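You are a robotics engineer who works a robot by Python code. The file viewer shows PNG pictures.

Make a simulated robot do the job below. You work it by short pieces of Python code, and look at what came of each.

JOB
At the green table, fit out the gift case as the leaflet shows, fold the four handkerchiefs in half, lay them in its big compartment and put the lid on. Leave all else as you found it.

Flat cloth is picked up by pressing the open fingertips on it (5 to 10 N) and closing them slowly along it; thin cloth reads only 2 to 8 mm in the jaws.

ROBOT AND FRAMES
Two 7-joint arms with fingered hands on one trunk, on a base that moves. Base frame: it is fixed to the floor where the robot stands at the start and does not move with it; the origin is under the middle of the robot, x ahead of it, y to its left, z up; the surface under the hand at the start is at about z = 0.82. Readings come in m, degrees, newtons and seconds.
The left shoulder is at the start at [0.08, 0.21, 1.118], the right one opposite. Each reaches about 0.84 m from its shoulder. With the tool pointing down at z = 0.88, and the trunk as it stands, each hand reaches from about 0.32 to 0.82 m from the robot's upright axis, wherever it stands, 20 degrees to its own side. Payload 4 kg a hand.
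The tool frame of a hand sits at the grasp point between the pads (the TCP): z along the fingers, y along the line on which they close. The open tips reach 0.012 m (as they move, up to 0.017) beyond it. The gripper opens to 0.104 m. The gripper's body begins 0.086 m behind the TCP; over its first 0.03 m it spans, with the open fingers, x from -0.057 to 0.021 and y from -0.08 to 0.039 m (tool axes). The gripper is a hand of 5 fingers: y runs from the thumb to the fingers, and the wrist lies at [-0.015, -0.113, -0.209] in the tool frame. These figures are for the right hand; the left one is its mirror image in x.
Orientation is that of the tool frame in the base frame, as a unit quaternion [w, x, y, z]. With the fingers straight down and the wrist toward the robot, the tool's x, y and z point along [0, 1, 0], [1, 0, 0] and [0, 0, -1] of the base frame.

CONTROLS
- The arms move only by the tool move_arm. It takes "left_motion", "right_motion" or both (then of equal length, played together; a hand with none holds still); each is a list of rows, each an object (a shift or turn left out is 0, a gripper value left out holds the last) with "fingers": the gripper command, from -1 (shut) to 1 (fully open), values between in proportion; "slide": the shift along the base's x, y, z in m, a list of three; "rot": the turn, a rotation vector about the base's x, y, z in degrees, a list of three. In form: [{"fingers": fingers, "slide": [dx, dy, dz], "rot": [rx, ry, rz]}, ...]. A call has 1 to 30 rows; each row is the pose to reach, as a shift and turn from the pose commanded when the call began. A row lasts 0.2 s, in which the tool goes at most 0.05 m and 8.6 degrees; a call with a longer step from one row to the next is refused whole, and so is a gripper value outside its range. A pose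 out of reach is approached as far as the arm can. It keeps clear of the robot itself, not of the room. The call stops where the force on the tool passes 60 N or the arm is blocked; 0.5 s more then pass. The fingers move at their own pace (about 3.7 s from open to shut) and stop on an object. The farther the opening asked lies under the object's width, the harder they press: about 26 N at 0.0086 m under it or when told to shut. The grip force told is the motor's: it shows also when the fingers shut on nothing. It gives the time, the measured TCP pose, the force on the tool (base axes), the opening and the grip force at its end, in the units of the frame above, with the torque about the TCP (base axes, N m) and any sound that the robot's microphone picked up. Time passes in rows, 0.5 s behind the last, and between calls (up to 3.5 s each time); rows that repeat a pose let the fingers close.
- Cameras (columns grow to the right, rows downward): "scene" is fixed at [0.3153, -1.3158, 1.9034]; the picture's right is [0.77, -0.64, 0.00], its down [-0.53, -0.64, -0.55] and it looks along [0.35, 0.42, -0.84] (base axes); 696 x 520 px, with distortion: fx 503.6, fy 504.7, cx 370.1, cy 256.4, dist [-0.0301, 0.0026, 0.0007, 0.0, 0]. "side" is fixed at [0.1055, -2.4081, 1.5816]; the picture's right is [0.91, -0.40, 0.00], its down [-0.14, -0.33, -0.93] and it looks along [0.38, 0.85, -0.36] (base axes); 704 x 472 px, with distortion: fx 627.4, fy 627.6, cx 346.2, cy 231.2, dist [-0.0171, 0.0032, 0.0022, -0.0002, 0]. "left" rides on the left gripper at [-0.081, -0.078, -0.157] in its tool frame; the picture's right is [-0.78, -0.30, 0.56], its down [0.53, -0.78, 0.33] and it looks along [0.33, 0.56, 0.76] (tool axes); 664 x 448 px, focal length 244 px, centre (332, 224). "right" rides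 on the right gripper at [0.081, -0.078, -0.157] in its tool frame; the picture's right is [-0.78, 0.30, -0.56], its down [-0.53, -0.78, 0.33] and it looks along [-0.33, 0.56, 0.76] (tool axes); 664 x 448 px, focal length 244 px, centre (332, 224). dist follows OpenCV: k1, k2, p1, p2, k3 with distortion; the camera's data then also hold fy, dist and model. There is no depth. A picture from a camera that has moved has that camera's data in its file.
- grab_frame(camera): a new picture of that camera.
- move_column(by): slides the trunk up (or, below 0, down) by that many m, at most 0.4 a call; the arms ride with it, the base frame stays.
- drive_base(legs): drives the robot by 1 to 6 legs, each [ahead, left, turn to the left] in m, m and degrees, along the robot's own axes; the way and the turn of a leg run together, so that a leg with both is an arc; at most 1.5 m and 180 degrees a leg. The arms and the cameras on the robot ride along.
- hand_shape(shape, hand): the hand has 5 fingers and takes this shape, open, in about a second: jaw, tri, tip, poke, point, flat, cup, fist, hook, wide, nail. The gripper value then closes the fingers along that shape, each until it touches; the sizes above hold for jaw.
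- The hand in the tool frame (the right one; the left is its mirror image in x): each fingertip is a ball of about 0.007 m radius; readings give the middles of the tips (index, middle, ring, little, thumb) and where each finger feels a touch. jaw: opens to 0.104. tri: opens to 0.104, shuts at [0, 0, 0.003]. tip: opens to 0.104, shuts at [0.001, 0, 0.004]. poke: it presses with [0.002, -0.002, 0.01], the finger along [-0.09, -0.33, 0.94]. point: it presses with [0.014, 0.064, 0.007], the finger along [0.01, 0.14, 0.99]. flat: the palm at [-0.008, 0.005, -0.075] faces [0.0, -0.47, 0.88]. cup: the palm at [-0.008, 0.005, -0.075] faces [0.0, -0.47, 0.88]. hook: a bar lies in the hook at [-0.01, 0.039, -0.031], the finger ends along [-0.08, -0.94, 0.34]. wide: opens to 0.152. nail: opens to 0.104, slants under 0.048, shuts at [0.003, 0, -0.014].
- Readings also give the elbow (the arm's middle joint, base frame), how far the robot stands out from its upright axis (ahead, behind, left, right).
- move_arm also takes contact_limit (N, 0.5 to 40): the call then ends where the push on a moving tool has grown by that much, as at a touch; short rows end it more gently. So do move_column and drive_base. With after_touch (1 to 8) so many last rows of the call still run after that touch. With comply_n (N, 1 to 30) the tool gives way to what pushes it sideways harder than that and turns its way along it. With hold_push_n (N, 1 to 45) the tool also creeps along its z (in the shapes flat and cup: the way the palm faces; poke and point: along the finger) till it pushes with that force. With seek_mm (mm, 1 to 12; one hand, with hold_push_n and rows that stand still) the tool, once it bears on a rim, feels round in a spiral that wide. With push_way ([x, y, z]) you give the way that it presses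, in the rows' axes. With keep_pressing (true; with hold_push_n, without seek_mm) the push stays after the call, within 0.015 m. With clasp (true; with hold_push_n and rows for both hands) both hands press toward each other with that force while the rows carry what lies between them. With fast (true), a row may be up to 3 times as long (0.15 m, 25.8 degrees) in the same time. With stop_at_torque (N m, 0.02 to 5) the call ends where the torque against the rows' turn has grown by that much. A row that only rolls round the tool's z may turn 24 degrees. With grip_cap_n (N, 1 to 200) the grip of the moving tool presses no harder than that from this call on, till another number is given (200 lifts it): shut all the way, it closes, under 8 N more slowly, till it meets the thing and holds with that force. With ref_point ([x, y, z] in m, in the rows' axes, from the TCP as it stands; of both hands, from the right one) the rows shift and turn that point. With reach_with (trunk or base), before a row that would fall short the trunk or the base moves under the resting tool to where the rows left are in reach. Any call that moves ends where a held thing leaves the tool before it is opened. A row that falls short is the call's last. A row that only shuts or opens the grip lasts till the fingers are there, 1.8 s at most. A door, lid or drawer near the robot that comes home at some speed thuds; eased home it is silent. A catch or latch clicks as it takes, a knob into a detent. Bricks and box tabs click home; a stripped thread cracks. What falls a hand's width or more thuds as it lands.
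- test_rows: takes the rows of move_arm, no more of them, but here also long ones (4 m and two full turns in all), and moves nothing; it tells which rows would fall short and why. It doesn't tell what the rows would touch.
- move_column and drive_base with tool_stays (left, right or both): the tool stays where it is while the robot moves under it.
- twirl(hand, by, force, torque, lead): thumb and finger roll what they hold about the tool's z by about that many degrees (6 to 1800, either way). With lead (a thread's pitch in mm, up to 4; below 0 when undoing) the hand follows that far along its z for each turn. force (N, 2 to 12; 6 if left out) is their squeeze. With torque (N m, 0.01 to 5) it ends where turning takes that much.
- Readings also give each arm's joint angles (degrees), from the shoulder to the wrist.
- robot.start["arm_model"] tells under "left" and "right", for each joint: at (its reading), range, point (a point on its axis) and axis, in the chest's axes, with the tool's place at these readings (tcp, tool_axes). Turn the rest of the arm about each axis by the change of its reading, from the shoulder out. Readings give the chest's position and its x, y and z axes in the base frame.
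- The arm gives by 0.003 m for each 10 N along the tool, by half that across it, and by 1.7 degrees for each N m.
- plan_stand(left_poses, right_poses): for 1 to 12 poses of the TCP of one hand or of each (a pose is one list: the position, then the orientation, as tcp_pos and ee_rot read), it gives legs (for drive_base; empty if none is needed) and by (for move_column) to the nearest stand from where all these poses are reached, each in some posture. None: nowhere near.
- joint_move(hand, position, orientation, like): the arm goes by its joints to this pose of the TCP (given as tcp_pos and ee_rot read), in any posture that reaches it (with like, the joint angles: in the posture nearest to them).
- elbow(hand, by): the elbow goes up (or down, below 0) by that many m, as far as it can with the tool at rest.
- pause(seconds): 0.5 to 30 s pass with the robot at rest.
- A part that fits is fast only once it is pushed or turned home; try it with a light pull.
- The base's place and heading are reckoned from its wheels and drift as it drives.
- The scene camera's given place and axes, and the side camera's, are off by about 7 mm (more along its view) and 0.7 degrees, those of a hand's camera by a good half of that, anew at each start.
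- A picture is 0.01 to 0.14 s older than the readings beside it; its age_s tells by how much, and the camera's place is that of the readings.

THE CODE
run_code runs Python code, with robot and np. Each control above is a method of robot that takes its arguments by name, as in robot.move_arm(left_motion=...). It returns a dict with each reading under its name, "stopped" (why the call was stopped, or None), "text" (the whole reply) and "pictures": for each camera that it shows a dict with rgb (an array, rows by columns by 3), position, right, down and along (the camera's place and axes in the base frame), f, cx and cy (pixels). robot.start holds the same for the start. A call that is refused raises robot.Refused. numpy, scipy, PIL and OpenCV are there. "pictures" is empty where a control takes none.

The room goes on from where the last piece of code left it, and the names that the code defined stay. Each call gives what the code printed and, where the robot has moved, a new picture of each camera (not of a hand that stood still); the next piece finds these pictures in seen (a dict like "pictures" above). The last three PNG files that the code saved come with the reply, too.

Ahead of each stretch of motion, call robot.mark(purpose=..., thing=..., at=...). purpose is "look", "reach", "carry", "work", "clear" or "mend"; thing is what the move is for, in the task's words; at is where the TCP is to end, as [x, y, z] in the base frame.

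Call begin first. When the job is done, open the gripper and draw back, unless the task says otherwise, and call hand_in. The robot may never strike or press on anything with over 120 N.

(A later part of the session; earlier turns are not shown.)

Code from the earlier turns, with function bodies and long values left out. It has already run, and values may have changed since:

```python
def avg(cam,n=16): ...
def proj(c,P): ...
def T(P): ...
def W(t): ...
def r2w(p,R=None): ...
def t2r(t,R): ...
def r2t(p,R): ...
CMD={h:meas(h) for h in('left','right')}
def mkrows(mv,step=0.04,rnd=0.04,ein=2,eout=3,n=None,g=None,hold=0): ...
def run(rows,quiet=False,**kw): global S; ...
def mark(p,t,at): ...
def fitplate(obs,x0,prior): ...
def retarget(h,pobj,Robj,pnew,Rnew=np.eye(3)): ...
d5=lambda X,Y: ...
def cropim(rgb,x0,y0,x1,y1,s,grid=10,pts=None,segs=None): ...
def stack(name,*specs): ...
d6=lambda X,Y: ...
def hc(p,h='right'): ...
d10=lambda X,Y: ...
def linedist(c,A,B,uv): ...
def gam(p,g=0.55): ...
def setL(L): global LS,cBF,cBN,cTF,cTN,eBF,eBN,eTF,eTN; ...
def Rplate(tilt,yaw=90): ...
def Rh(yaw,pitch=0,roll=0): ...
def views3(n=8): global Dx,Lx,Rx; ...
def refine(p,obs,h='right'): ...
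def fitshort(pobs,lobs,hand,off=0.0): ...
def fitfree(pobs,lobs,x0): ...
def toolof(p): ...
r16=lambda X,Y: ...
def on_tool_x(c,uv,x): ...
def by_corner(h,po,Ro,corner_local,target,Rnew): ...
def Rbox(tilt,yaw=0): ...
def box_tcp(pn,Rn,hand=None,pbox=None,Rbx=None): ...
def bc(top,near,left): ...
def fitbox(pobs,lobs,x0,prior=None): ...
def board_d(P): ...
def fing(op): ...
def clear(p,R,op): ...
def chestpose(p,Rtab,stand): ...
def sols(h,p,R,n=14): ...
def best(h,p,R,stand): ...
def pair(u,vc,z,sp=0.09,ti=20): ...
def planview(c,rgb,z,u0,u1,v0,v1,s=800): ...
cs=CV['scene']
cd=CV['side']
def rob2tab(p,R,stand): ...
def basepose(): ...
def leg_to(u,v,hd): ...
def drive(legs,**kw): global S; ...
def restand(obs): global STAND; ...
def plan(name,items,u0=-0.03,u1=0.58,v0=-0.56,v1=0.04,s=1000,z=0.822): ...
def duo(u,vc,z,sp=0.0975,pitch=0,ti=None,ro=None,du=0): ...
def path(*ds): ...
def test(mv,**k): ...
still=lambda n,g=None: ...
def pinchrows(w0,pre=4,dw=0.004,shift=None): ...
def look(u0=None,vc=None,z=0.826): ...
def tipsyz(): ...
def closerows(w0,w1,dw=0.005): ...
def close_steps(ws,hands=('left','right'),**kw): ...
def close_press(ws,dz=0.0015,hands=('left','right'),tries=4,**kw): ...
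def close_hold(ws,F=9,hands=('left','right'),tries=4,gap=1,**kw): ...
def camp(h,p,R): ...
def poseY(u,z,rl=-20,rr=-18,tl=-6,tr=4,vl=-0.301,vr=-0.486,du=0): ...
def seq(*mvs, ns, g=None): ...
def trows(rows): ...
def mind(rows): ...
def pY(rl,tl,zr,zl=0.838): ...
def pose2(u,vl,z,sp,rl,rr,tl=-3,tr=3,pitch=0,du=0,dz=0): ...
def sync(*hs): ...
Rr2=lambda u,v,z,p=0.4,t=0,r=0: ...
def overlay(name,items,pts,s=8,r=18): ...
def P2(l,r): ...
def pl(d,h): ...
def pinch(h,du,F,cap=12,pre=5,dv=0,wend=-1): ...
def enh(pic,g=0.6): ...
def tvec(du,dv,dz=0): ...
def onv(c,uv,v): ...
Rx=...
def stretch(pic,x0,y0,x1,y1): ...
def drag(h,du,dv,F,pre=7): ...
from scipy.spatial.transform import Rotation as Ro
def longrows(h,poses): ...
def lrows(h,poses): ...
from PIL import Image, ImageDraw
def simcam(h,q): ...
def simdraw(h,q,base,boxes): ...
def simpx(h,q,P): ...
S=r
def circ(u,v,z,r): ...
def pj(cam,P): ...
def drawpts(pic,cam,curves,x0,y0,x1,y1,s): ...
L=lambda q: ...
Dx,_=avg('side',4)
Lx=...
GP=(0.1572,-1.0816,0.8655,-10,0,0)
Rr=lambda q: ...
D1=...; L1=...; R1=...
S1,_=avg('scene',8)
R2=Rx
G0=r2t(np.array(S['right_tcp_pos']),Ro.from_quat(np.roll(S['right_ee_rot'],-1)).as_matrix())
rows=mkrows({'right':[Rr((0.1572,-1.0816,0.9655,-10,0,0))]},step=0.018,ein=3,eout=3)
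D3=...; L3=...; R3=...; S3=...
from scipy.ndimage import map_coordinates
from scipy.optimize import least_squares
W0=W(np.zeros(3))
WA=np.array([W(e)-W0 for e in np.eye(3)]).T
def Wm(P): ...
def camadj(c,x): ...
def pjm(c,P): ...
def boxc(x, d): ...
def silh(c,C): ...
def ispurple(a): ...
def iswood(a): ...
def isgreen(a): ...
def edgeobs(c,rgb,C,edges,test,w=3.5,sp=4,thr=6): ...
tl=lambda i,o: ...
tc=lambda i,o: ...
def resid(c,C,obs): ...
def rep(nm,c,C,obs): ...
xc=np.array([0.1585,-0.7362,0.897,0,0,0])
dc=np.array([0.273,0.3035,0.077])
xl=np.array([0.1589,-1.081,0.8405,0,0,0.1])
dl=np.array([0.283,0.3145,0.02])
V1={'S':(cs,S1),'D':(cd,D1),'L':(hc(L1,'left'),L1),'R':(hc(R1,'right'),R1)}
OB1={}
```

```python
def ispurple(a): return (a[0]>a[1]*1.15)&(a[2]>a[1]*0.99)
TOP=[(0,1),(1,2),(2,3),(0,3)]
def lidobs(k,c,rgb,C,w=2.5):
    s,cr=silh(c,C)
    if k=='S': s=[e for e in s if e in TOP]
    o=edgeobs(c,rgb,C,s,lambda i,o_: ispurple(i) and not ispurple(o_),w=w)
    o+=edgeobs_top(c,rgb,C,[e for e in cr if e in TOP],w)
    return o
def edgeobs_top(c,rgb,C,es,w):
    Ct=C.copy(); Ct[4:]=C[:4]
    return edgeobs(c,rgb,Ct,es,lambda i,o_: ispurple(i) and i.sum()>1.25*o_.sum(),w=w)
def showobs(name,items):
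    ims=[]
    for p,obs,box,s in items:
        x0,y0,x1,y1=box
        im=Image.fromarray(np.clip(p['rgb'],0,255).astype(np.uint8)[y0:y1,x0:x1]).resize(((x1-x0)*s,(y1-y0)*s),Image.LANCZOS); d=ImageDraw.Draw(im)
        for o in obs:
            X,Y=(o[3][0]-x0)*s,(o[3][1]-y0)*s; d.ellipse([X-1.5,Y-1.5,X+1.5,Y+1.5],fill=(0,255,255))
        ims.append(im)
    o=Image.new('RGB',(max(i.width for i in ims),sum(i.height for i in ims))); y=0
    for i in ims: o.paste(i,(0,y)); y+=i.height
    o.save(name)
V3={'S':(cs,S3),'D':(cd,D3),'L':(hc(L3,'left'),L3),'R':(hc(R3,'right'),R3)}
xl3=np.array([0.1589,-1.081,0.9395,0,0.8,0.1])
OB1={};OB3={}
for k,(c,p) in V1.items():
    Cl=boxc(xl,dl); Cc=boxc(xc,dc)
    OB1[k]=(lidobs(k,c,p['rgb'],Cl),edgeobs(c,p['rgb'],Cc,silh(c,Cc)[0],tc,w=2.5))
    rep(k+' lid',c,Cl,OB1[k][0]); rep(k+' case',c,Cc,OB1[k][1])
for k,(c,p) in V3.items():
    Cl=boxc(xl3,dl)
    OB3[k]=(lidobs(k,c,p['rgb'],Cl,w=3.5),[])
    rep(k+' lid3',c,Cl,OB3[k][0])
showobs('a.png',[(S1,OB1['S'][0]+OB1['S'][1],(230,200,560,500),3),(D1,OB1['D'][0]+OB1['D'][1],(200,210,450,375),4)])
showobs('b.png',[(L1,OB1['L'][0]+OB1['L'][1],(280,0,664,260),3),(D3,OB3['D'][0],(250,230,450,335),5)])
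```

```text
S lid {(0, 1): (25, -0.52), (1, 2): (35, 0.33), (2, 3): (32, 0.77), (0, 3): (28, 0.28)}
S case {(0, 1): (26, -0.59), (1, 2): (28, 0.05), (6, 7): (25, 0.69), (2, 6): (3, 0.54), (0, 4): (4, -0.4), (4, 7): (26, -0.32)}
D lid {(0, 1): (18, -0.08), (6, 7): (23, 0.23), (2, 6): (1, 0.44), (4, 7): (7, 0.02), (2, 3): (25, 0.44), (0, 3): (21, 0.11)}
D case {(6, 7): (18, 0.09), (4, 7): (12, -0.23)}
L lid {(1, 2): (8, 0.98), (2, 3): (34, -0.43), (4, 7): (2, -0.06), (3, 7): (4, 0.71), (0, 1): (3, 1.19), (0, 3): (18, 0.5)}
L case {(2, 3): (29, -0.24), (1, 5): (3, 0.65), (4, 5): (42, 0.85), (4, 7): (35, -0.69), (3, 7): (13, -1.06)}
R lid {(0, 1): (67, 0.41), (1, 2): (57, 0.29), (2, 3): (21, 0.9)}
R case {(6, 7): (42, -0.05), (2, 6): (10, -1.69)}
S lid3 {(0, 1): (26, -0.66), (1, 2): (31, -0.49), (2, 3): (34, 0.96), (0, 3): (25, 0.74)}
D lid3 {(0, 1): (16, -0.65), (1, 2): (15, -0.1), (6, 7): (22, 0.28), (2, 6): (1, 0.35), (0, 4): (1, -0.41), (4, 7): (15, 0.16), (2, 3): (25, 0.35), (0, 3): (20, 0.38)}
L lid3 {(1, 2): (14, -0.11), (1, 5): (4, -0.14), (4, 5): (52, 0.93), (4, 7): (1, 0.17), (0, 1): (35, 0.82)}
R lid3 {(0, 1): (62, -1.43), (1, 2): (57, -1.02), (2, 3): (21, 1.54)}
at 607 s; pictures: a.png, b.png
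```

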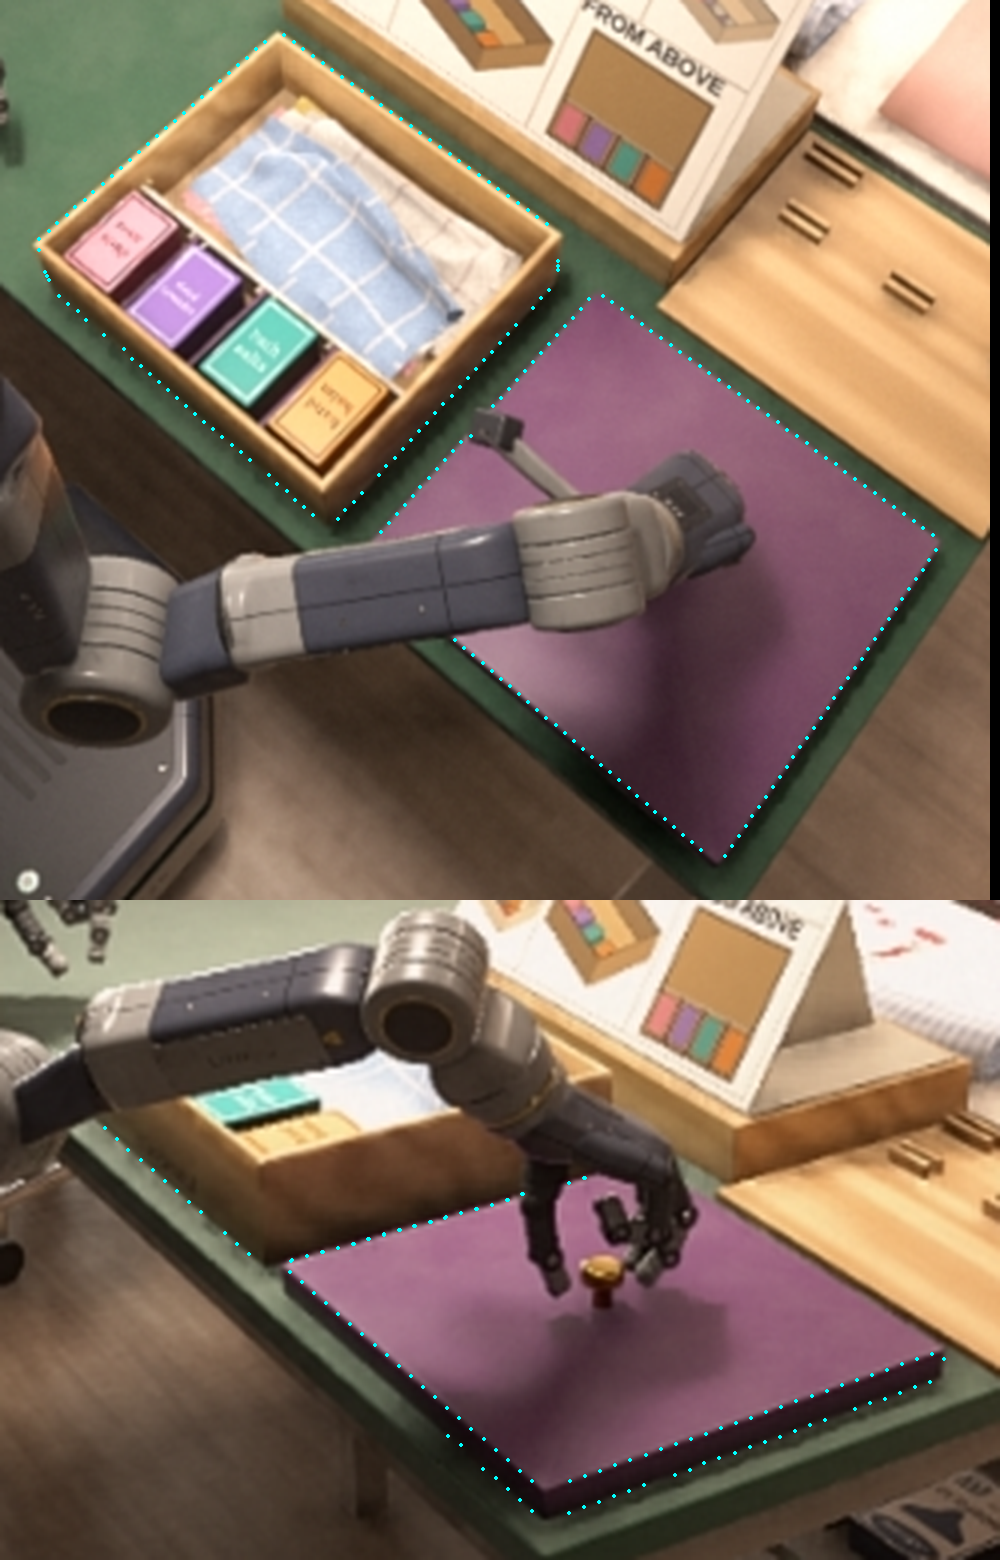

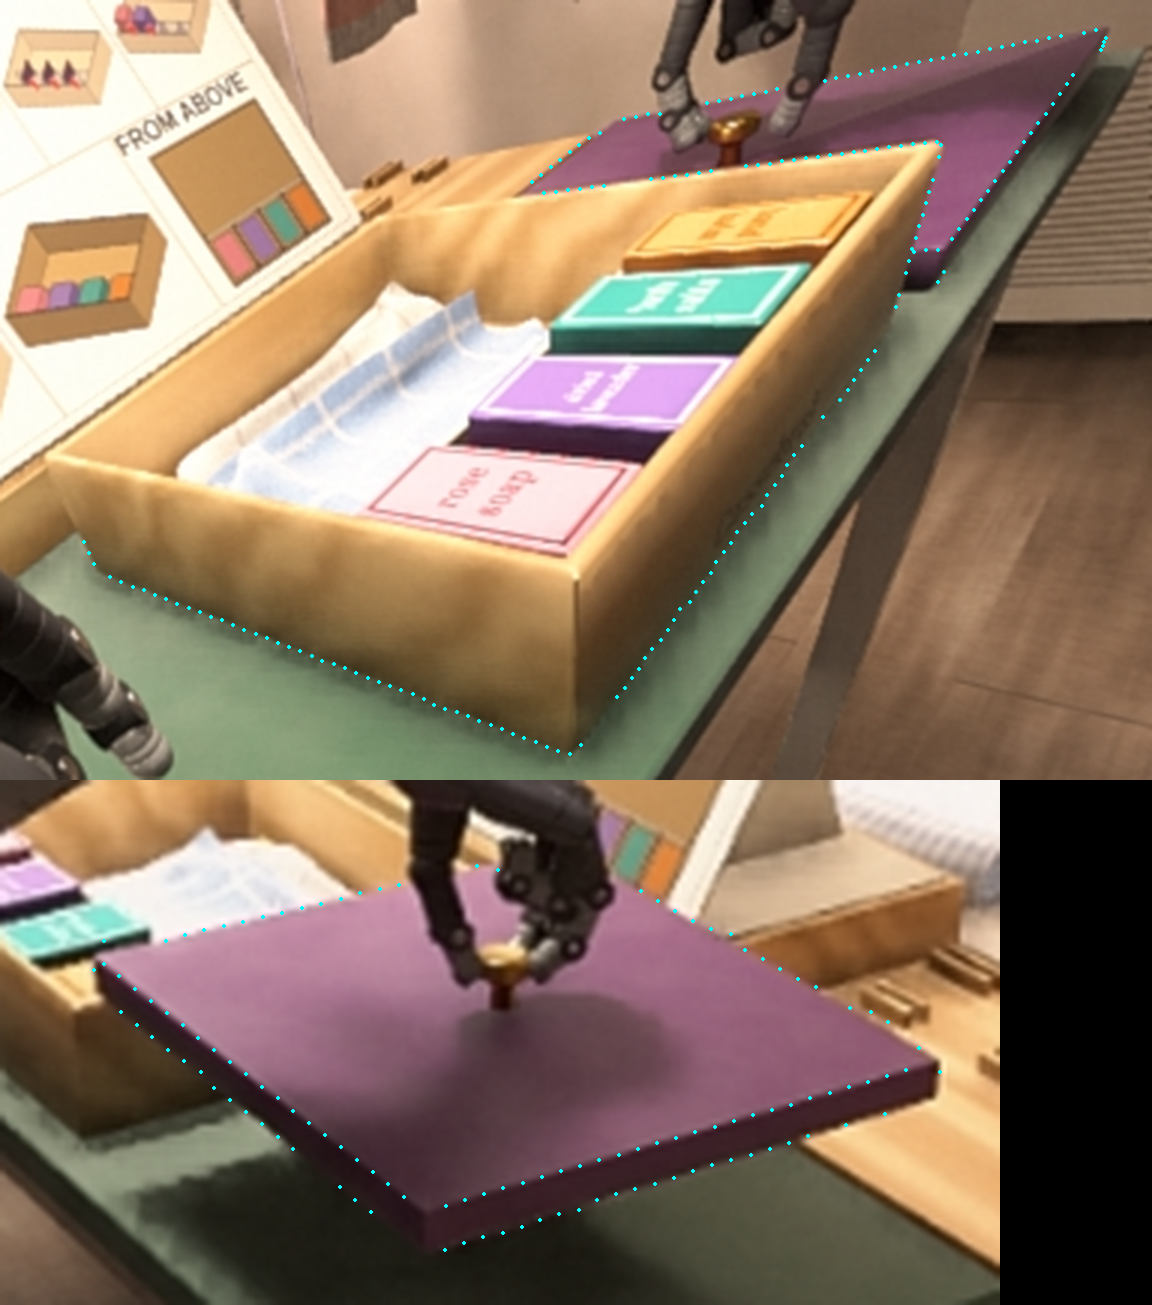

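```python
def joint(sets,x0s):
    # sets: list of (V,OB); set 0 has the resting lid; others a free lid
    ks='SDLR'; nf=len(sets)-1
    def un(x):
        xc=np.array([x[0],x[1],0.82+x[5],0,0,x[2]]); dc=x[3:6]
        xl=np.array([x[6],x[7],0.82+x[11],0,0,x[8]]); dl=x[9:12]
        ca={k:x[12+6*i:18+6*i] for i,k in enumerate(ks)}
        fr=[x[36+6*i:42+6*i] for i in range(nf)]
        ex=x[36+6*nf:].reshape(nf,2,6)
        return xc,dc,xl,dl,ca,fr,ex
    def cams(x,si):
        xc,dc,xl,dl,ca,fr,ex=un(x); V=sets[si][0]; o={}
        for k in V:
            a=ca[k].copy()
            if si>0 and k in 'LR': a=a+ex[si-1]['LR'.index(k)]
            o[k]=camadj(V[k][0],a)
        return o
    def f(x):
        xc,dc,xl,dl,ca,fr,ex=un(x); r=[]
        for si,(V,OB) in enumerate(sets):
            cc=cams(x,si); Cl=boxc(xl if si==0 else fr[si-1],dl); Cc=boxc(xc,dc)
            for k in V:
                r.append(resid(cc[k],Cl,OB[k][0])/1.0); r.append(resid(cc[k],Cc,OB[k][1])/1.0)
        for k in ks: r.append(ca[k][:3]/0.15*0.7); r.append(ca[k][3:]/1.5*0.7)
        r.append((ex[:,0,:3]/0.03).ravel()*0.7); r.append((ex[:,0,3:]/0.3).ravel()*0.7)
        r.append((ex[:,1,:3]/0.1).ravel()*0.7); r.append((ex[:,1,3:]/0.7).ravel()*0.7)
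        return np.concatenate(r)
    x0=np.r_[0.1585,-0.7362,0,0.273,0.3035,0.077,0.1589,-1.081,0.1,0.283,0.3145,0.02,np.zeros(24),np.concatenate(x0s),np.zeros(12*nf)]
    sc=np.r_[1e-3,1e-3,0.1,1e-3,1e-3,1e-3,1e-3,1e-3,0.1,1e-3,1e-3,1e-3,np.tile([0.1,0.1,0.1,1,1,1],4),np.tile([1e-3]*3+[0.1]*3,nf),np.tile([0.1,0.1,0.1,1,1,1],2*nf)]
    s=least_squares(f,x0,x_scale=sc,loss='soft_l1',f_scale=0.7)
    xc,dc,xl,dl,ca,fr,ex=un(s.x)
    print('case',np.round(xc,4),np.round(dc,4)); print('lid rest',np.round(xl,4),np.round(dl,4))
    for q in fr: print('lid',np.round(q,4))
    print({k:np.round(v,2) for k,v in ca.items()})
    for si,(V,OB) in enumerate(sets):
        cc=cams(s.x,si); Cl=boxc(xl if si==0 else fr[si-1],dl); Cc=boxc(xc,dc)
        if si in (0,nf):
            for k in V:
                rep(f'{si}{k} lid',cc[k],Cl,OB[k][0])
                if OB[k][1]: rep(f'{si}{k} case',cc[k],Cc,OB[k][1])
    return xc,dc,xl,dl,ca,fr
for k,(c,p) in V3.items():
    Cc=boxc(xc,dc)
    OB3[k]=(OB3[k][0],edgeobs(c,p['rgb'],Cc,silh(c,Cc)[0],lambda i,o: iswood(i) and isgreen(o),w=2.5))
J=joint([(V1,OB1),(V3,OB3)],[xl3])
```

```text
case [ 0.1585 -0.7356  0.8976  0.      0.      0.0113] [0.2721 0.3033 0.0776]
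lid rest [ 0.1595 -1.0803  0.84    0.      0.     -0.0037] [0.2848 0.3151 0.02  ]
lid [ 0.158  -1.0809  0.9391 -0.0826  0.8809 -0.3387]
{'S': array([ 0.04,  0.01,  0.06, -0.14,  0.56,  0.69]), 'D': array([ 0.03, -0.  ,  0.02, -0.62,  0.09, -0.43]), 'L': array([-0.01,  0.21,  0.1 , -0.14, -1.01,  1.13]), 'R': array([ 0.21, -0.01, -0.03,  1.02,  0.23, -0.56])}
0S lid {(0, 1): (25, 0.02), (1, 2): (35, -0.05), (2, 3): (32, 0.08), (0, 3): (28, 0.0)}
0S case {(0, 1): (26, 0.01), (1, 2): (28, 0.09), (6, 7): (25, 0.12), (2, 6): (3, 0.1), (0, 4): (4, 0.24), (4, 7): (26, -0.01)}
0D lid {(0, 1): (18, 0.14), (6, 7): (23, -0.08), (2, 6): (1, -0.4), (4, 7): (7, -0.05), (2, 3): (25, 0.09), (0, 3): (21, 0.11)}
0D case {(6, 7): (18, -0.02), (4, 7): (12, 0.09)}
0L lid {(1, 2): (8, 0.79), (2, 3): (34, 0.0), (4, 7): (2, -0.18), (3, 7): (4, 0.16), (0, 1): (3, -0.3), (0, 3): (18, 0.06)}
0L case {(2, 3): (29, -0.05), (1, 5): (3, 0.14), (4, 5): (42, -0.03), (4, 7): (35, 0.13), (3, 7): (13, -0.24)}
0R lid {(0, 1): (67, 0.01), (1, 2): (57, 0.05), (2, 3): (21, -0.06)}
0R case {(6, 7): (42, 0.05), (2, 6): (10, -0.21)}
1S lid {(0, 1): (26, 0.1), (1, 2): (31, -0.11), (2, 3): (34, -0.05), (0, 3): (25, -0.17)}
1S case {(0, 1): (26, 0.01), (1, 2): (28, 0.09), (6, 7): (1, 0.3), (2, 6): (4, -0.11), (0, 4): (5, 0.21), (4, 7): (26, -0.04)}
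1D lid {(0, 1): (16, -0.33), (1, 2): (15, 0.01), (6, 7): (22, -0.06), (2, 6): (1, -0.17), (0, 4): (1, -0.38), (4, 7): (15, -0.21), (2, 3): (25, 0.01), (0, 3): (20, -0.04)}
1D case {(6, 7): (7, 0.13), (4, 7): (10, 0.09)}
1L lid {(1, 2): (14, 0.17), (1, 5): (4, -0.38), (4, 5): (52, -0.03), (4, 7): (1, -1.06), (0, 1): (35, 0.06)}
1L case {(1, 5): (3, 0.18), (4, 5): (42, -0.03), (4, 7): (36, -0.0), (3, 7): (4, -0.29)}
1R lid {(0, 1): (62, -0.0), (1, 2): (57, -0.09), (2, 3): (21, 0.05)}
1R case {(2, 6): (6, -0.11)}
at 607 s; pictures: none, as the robot has not moved
```

```python
xc,dc,xl,dl,ca,fr=J
def lidtarget(lid,ztop,du=0,dv=0):
    t,R=r2t(*CMD['right'])
    C=Ro.from_rotvec(np.radians([0,0,xc[5]]))*Ro.from_rotvec(np.radians(lid[3:6])).inv()
    return np.array([xc[0]+du,xc[1]+dv,ztop])+C.apply(t-lid[:3]), C.as_matrix()@R
t1,Rn=lidtarget(fr[0],0.939); t2,_=lidtarget(fr[0],0.926)
t1[1]-=0.035
print(t1,t2)
rows=mkrows({'right':[(t1,Rn),(t2,Rn)]},step=0.034,rnd=0.02,ein=3,eout=4)
print([tuple(np.round(r2t(CMD['right'][0]+np.array(r_['slide']),Rn)[0],3)) for r_ in rows['right_motion']].__repr__().replace('np.float64',''))
if trows(rows):
    mark('carry','lid',(t2[0],t2[1],0.928))
    run(rows)
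    print(S['right_fingertips'],S.get('right_touch'),T(r2w(S['right_elbow'])))
    views3(); Sx,_=avg('scene',8)
    R4,L4,D4,S4=Rx,Lx,Dx,Sx
    stack('a.png',(L4,280,0,664,270,4))
    stack('b.png',(D4,200,170,400,320,5))
```

```text
[ 0.1573 -0.7713  0.9654] [ 0.1573 -0.7363  0.9524]
[((0.157), (-1.073), (0.965)), ((0.157), (-1.057), (0.965)), ((0.157), (-1.032), (0.965)), ((0.157), (-0.999), (0.965)), ((0.157), (-0.966), (0.965)), ((0.157), (-0.933), (0.965)), ((0.157), (-0.9), (0.965)), ((0.157), (-0.867), (0.965)), ((0.157), (-0.834), (0.965)), ((0.157), (-0.801), (0.965)), ((0.157), (-0.774), (0.964)), ((0.157), (-0.755), (0.959)), ((0.157), (-0.743), (0.955)), ((0.157), (-0.736), (0.952))]
['every row is in reach']
right tcp [ 0.1572 -0.7342  0.9528] yaw,aboutV,aboutU [-9.48 -0.89  0.25] cmd [ 0.1573 -0.7363  0.9524] [-9.65 -0.85  0.23] F [ 1.2 -0.7 -2.5] M [ 0.03  0.12 -0.06] w 0.0174 grip 19.9
t 610.3 rows 14 stopped: None ['right_touch: [[0.0067, 0.0122, 0.0057], [-0.0068, 0.0112, 0.0046], -, -, [-0.001, -0.0121, 0.0036]]', "right joints allow a turn about the tool's z of: [30.0, -250.0]"]
[[0.0082, 0.0146, 0.0044], [-0.01, 0.0165, 0.0039], [-0.0248, -0.0035, -0.0652], [-0.0374, -0.0065, -0.071], [-0.0004, -0.0177, 0.0037]] [[0.0067, 0.0122, 0.0057], [-0.0068, 0.0112, 0.0046], None, None, [-0.001, -0.0121, 0.0036]] [-0.1714 -0.795   0.954 ]
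at 610 s; pictures: scene, right, side, a.png, b.png
```

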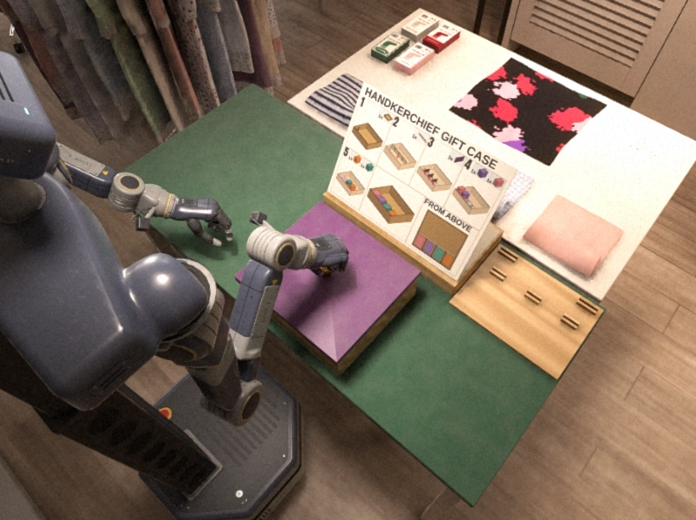

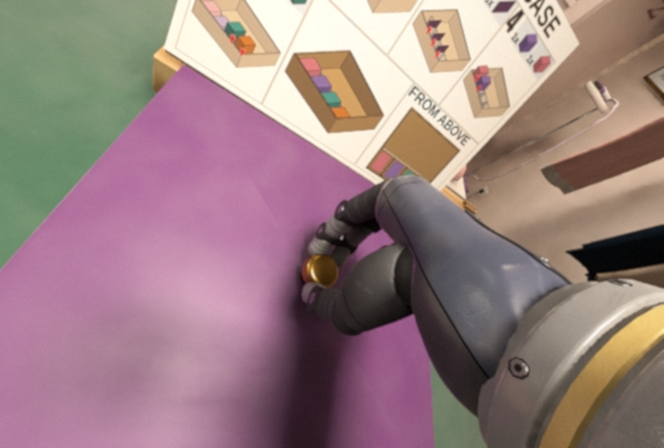

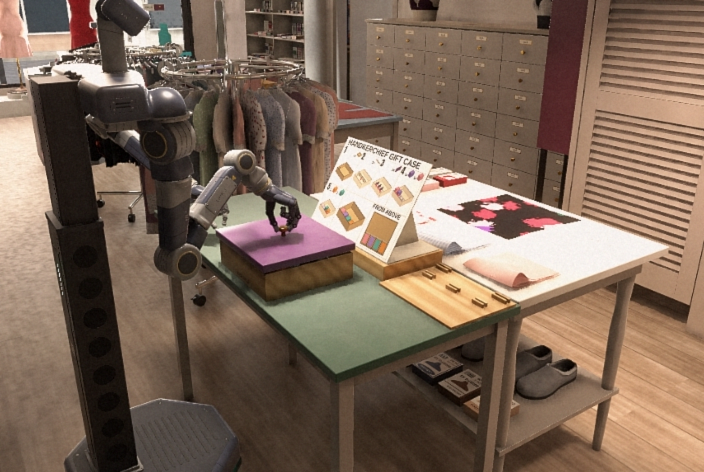

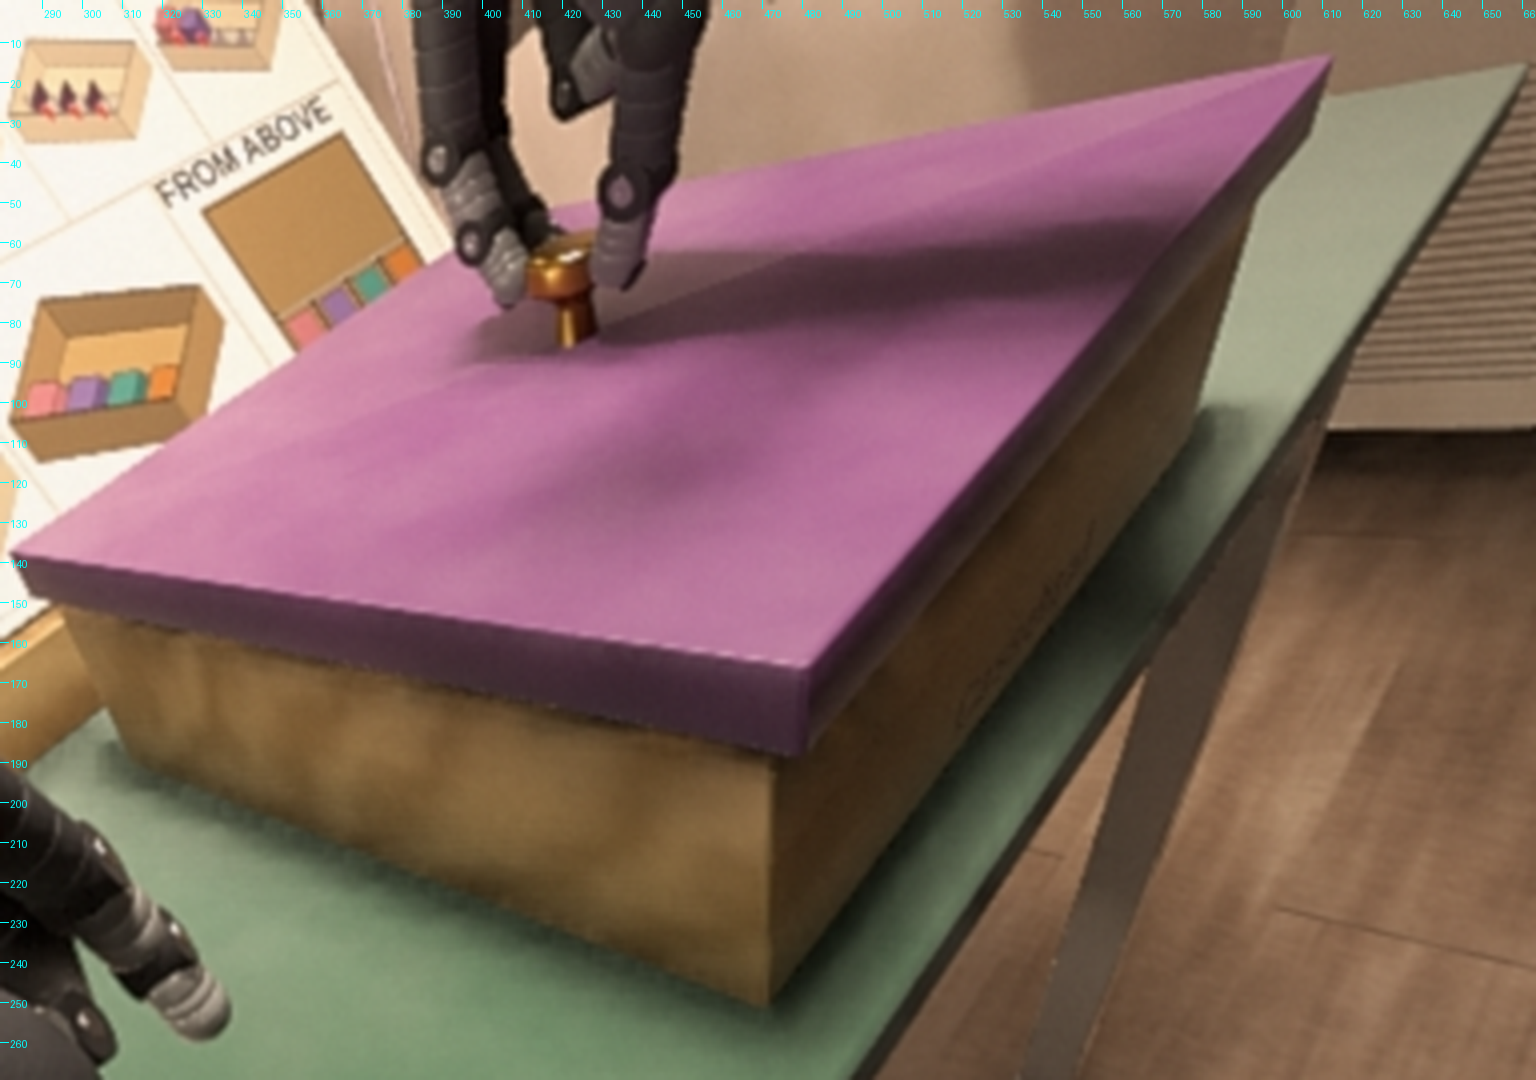

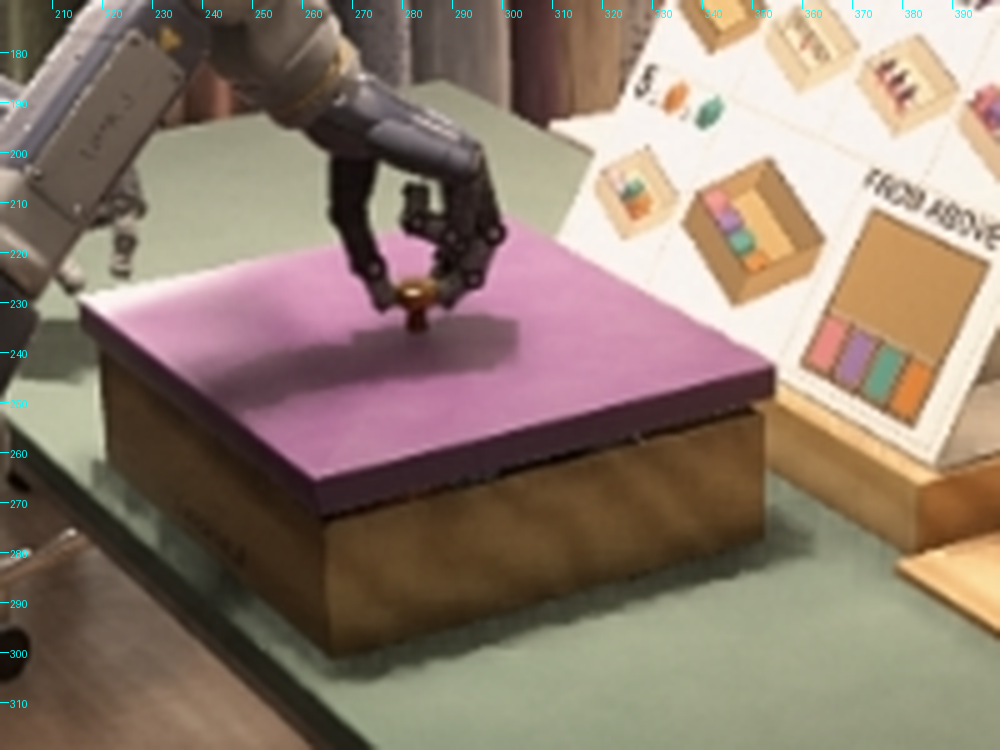

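```python
def obsset(Rp,Lp,Dp,Sp,xl_,w=3.0):
    V={'S':(cs,Sp),'D':(cd,Dp),'L':(hc(Lp,'left'),Lp),'R':(hc(Rp,'right'),Rp)}; OB={}
    for k,(c,p) in V.items():
        c2=camadj(c,ca[k]); Cl=boxc(xl_,dl); Cc=boxc(xc,dc)
        es=[e for e in silh(c2,Cc)[0] if e not in TOP]
        OB[k]=(lidobs(k,c2,p['rgb'],Cl,w=w),edgeobs(c2,p['rgb'],Cc,es,lambda i,o: iswood(i) and isgreen(o),w=2.0) if k!='R' else [])
    return V,OB
x4=np.array([0.1585,-0.7345,0.926,0,0,0])
V4,OB4=obsset(R4,L4,D4,S4,x4)
J4=joint([(V1,OB1),(V3,OB3),(V4,OB4)],[fr[0],x4])
showobs('b.png',[(L4,OB4['L'][0]+OB4['L'][1],(270,0,664,260),3),(D4,OB4['D'][0]+OB4['D'][1],(200,200,380,310),5),(S4,OB4['S'][0]+OB4['S'][1],(220,190,440,390),3)])
```

```text
case [ 0.1583 -0.736   0.8977  0.      0.     -0.0372] [0.272  0.3031 0.0777]
lid rest [ 0.1589 -1.0804  0.8401  0.      0.     -0.0578] [0.2841 0.3147 0.0201]
lid [ 0.1575 -1.081   0.9393 -0.0861  0.8442 -0.4002]
lid [ 0.1573 -0.7347  0.9269 -0.1613  0.1175  0.1505]
{'S': array([0.07, 0.07, 0.  , 0.71, 0.53, 0.02]), 'D': array([ 0.05,  0.02, -0.01, -1.21,  0.13, -0.51]), 'L': array([ 0.02,  0.14,  0.08, -0.43, -1.4 ,  1.16]), 'R': array([ 0.15,  0.01, -0.09,  0.81,  0.41, -0.79])}
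0S lid {(0, 1): (25, 0.04), (1, 2): (35, 0.01), (2, 3): (32, 0.08), (0, 3): (28, 0.04)}
0S case {(0, 1): (26, -0.0), (1, 2): (28, 0.11), (6, 7): (25, 0.07), (2, 6): (3, 0.09), (0, 4): (4, 0.16), (4, 7): (26, -0.1)}
0D lid {(0, 1): (18, 0.23), (6, 7): (23, -0.12), (2, 6): (1, -0.21), (4, 7): (7, -0.1), (2, 3): (25, 0.11), (0, 3): (21, 0.11)}
0D case {(6, 7): (18, -0.17), (4, 7): (12, 0.02)}
0L lid {(1, 2): (8, 0.95), (2, 3): (34, -0.05), (4, 7): (2, -0.11), (3, 7): (4, 0.09), (0, 1): (3, -0.22), (0, 3): (18, 0.14)}
0L case {(2, 3): (29, -0.04), (1, 5): (3, 0.24), (4, 5): (42, -0.06), (4, 7): (35, 0.19), (3, 7): (13, -0.24)}
0R lid {(0, 1): (67, -0.0), (1, 2): (57, 0.08), (2, 3): (21, -0.04)}
0R case {(6, 7): (42, 0.07), (2, 6): (10, -0.35)}
2S lid {(0, 1): (14, 0.13), (1, 2): (30, -0.16), (2, 3): (30, -0.06), (0, 3): (20, 0.02)}
2S case {(6, 7): (27, 0.14), (2, 6): (7, 0.15), (4, 7): (21, 0.19)}
2D lid {(0, 1): (10, 0.12), (1, 2): (14, -0.09), (6, 7): (4, 1.86), (2, 6): (1, -0.25), (0, 4): (1, -0.2), (4, 7): (5, 0.15), (2, 3): (23, 0.02), (0, 3): (12, 0.07)}
2D case {(6, 7): (4, 0.67), (2, 6): (2, 0.05), (0, 4): (11, -0.0), (4, 7): (11, 0.08)}
2L lid {(1, 2): (30, -0.1), (2, 3): (45, 0.06), (1, 5): (3, -0.67), (4, 5): (18, -0.07), (4, 7): (2, -1.15), (3, 7): (3, -0.26), (0, 1): (49, -0.01), (0, 3): (47, 0.03)}
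2L case {(1, 5): (3, 0.21), (4, 5): (41, 0.03), (4, 7): (34, 0.07), (3, 7): (9, -0.11)}
2R lid {(0, 1): (66, 0.03), (1, 2): (57, 0.05), (2, 3): (22, -0.06)}
at 610 s; pictures: b.png
```

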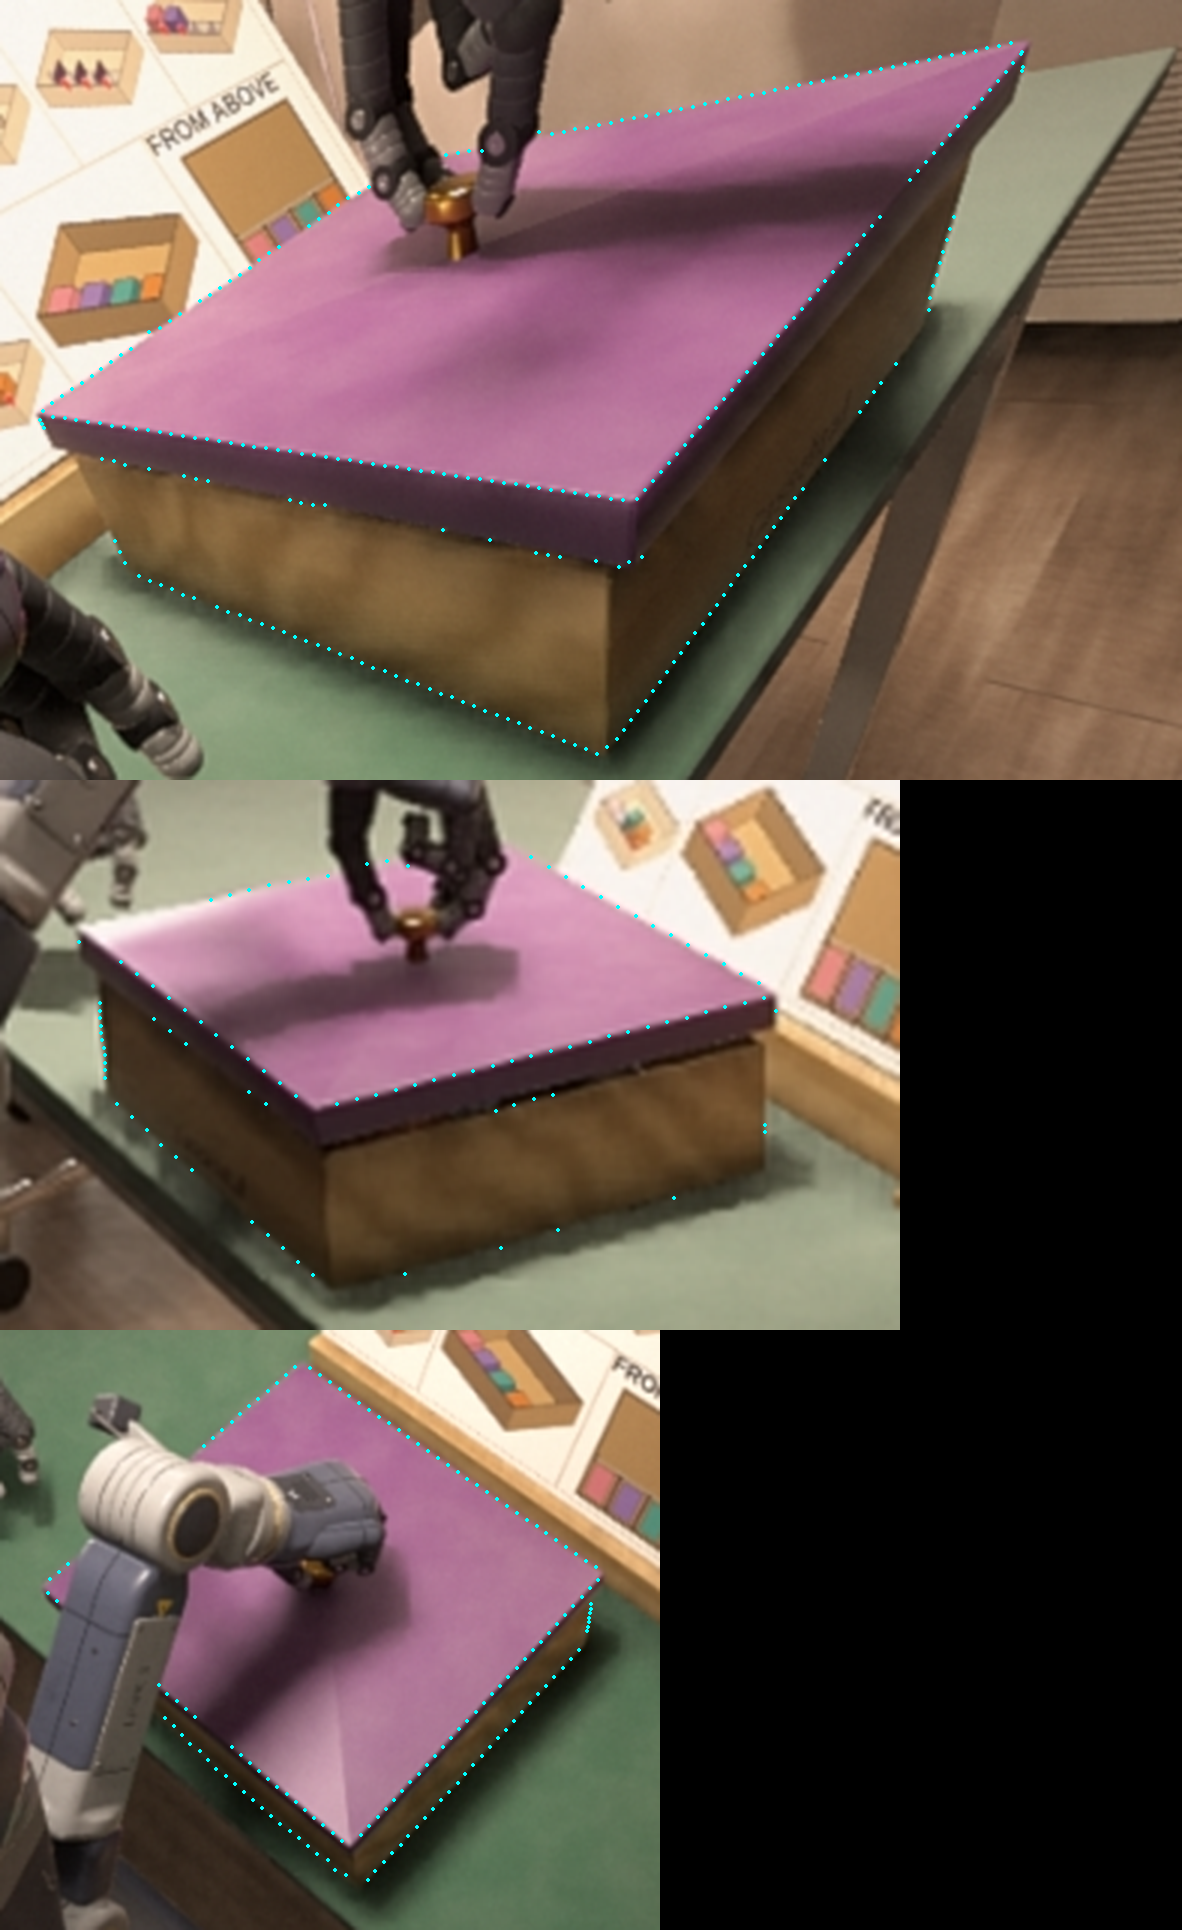

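```python
xc,dc,xl,dl,ca,fr=J4
ta,Rn=lidtarget(fr[1],0.9225); tb,_=lidtarget(fr[1],0.897)
print(ta,tb)
p0,R0_=CMD['right']
def rowto(t,R):
    p,Rr_=t2r(np.array(t),R)
    return {'slide':list(map(float,p-p0)),'rot':list(map(float,Ro.from_matrix(Rr_@R0_.T).as_rotvec(degrees=True)))}
zs=list(np.linspace(ta[2],tb[2],10))
rows={'right_motion':[rowto((ta[0],ta[1],z),Rn) for z in zs]}
mark('carry','lid',(tb[0],tb[1],0.928))
run(rows,contact_limit=10)
print(S['text'][-400:])
views3(); Sx,_=avg('scene',8)
R5,L5,D5,S5=Rx,Lx,Dx,Sx
stack('a.png',(L5,280,0,664,270,4))
stack('b.png',(D5,200,170,400,320,5))
```

```text
[ 0.1583 -0.7376  0.9481] [ 0.1583 -0.7376  0.9226]
right tcp [ 0.1592 -0.7357  0.9442] yaw,aboutV,aboutU [-9.81 -1.13  0.5 ] cmd [ 0.1592 -0.7357  0.9442] [-9.81 -1.13  0.5 ] F [-0.2  0.2 -0.3] M [-0.12 -0.02 -0.08] w 0.0174 grip 19.9
t 611.9 rows 10 stopped: stopped in row 6 (right hand): the force on the tool changed by as much as was asked; the commanded pose now lies on the row's line, as far along as the tool got ['right_touch: [[0.0075, 0.0128, 0.0044], [-0.0054, 0.0112, 0.0046], -, -, [0.0005, -0.0127, 0.0034]]', "right joints allow a turn about the tool's z of: [30.0, -250.0]", "stopped in row 6 (right hand): the force on the tool changed by as much as was asked; the commanded pose now lies on the row's line, as far along as the tool got"]
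ft (down, up): [-0.63, 0.21]
robot x, y, heading: [0.1866, -0.708, 9.2]
stands out: [0.45, 0.27, 0.57, 0.3]
chest position: [0.1875, -0.7089, 1.2543]
chest axes: [[0.9873, 0.159, -0.0016], [-0.159, 0.9873, -0.0005], [0.0015, 0.0008, 1.0]]
stopped in row 6 (right hand): the force on the tool changed by as much as was asked; the commanded pose now lies on the row's line, as far along as the tool got
at 612 s; pictures: scene, right, side, a.png, b.png
```

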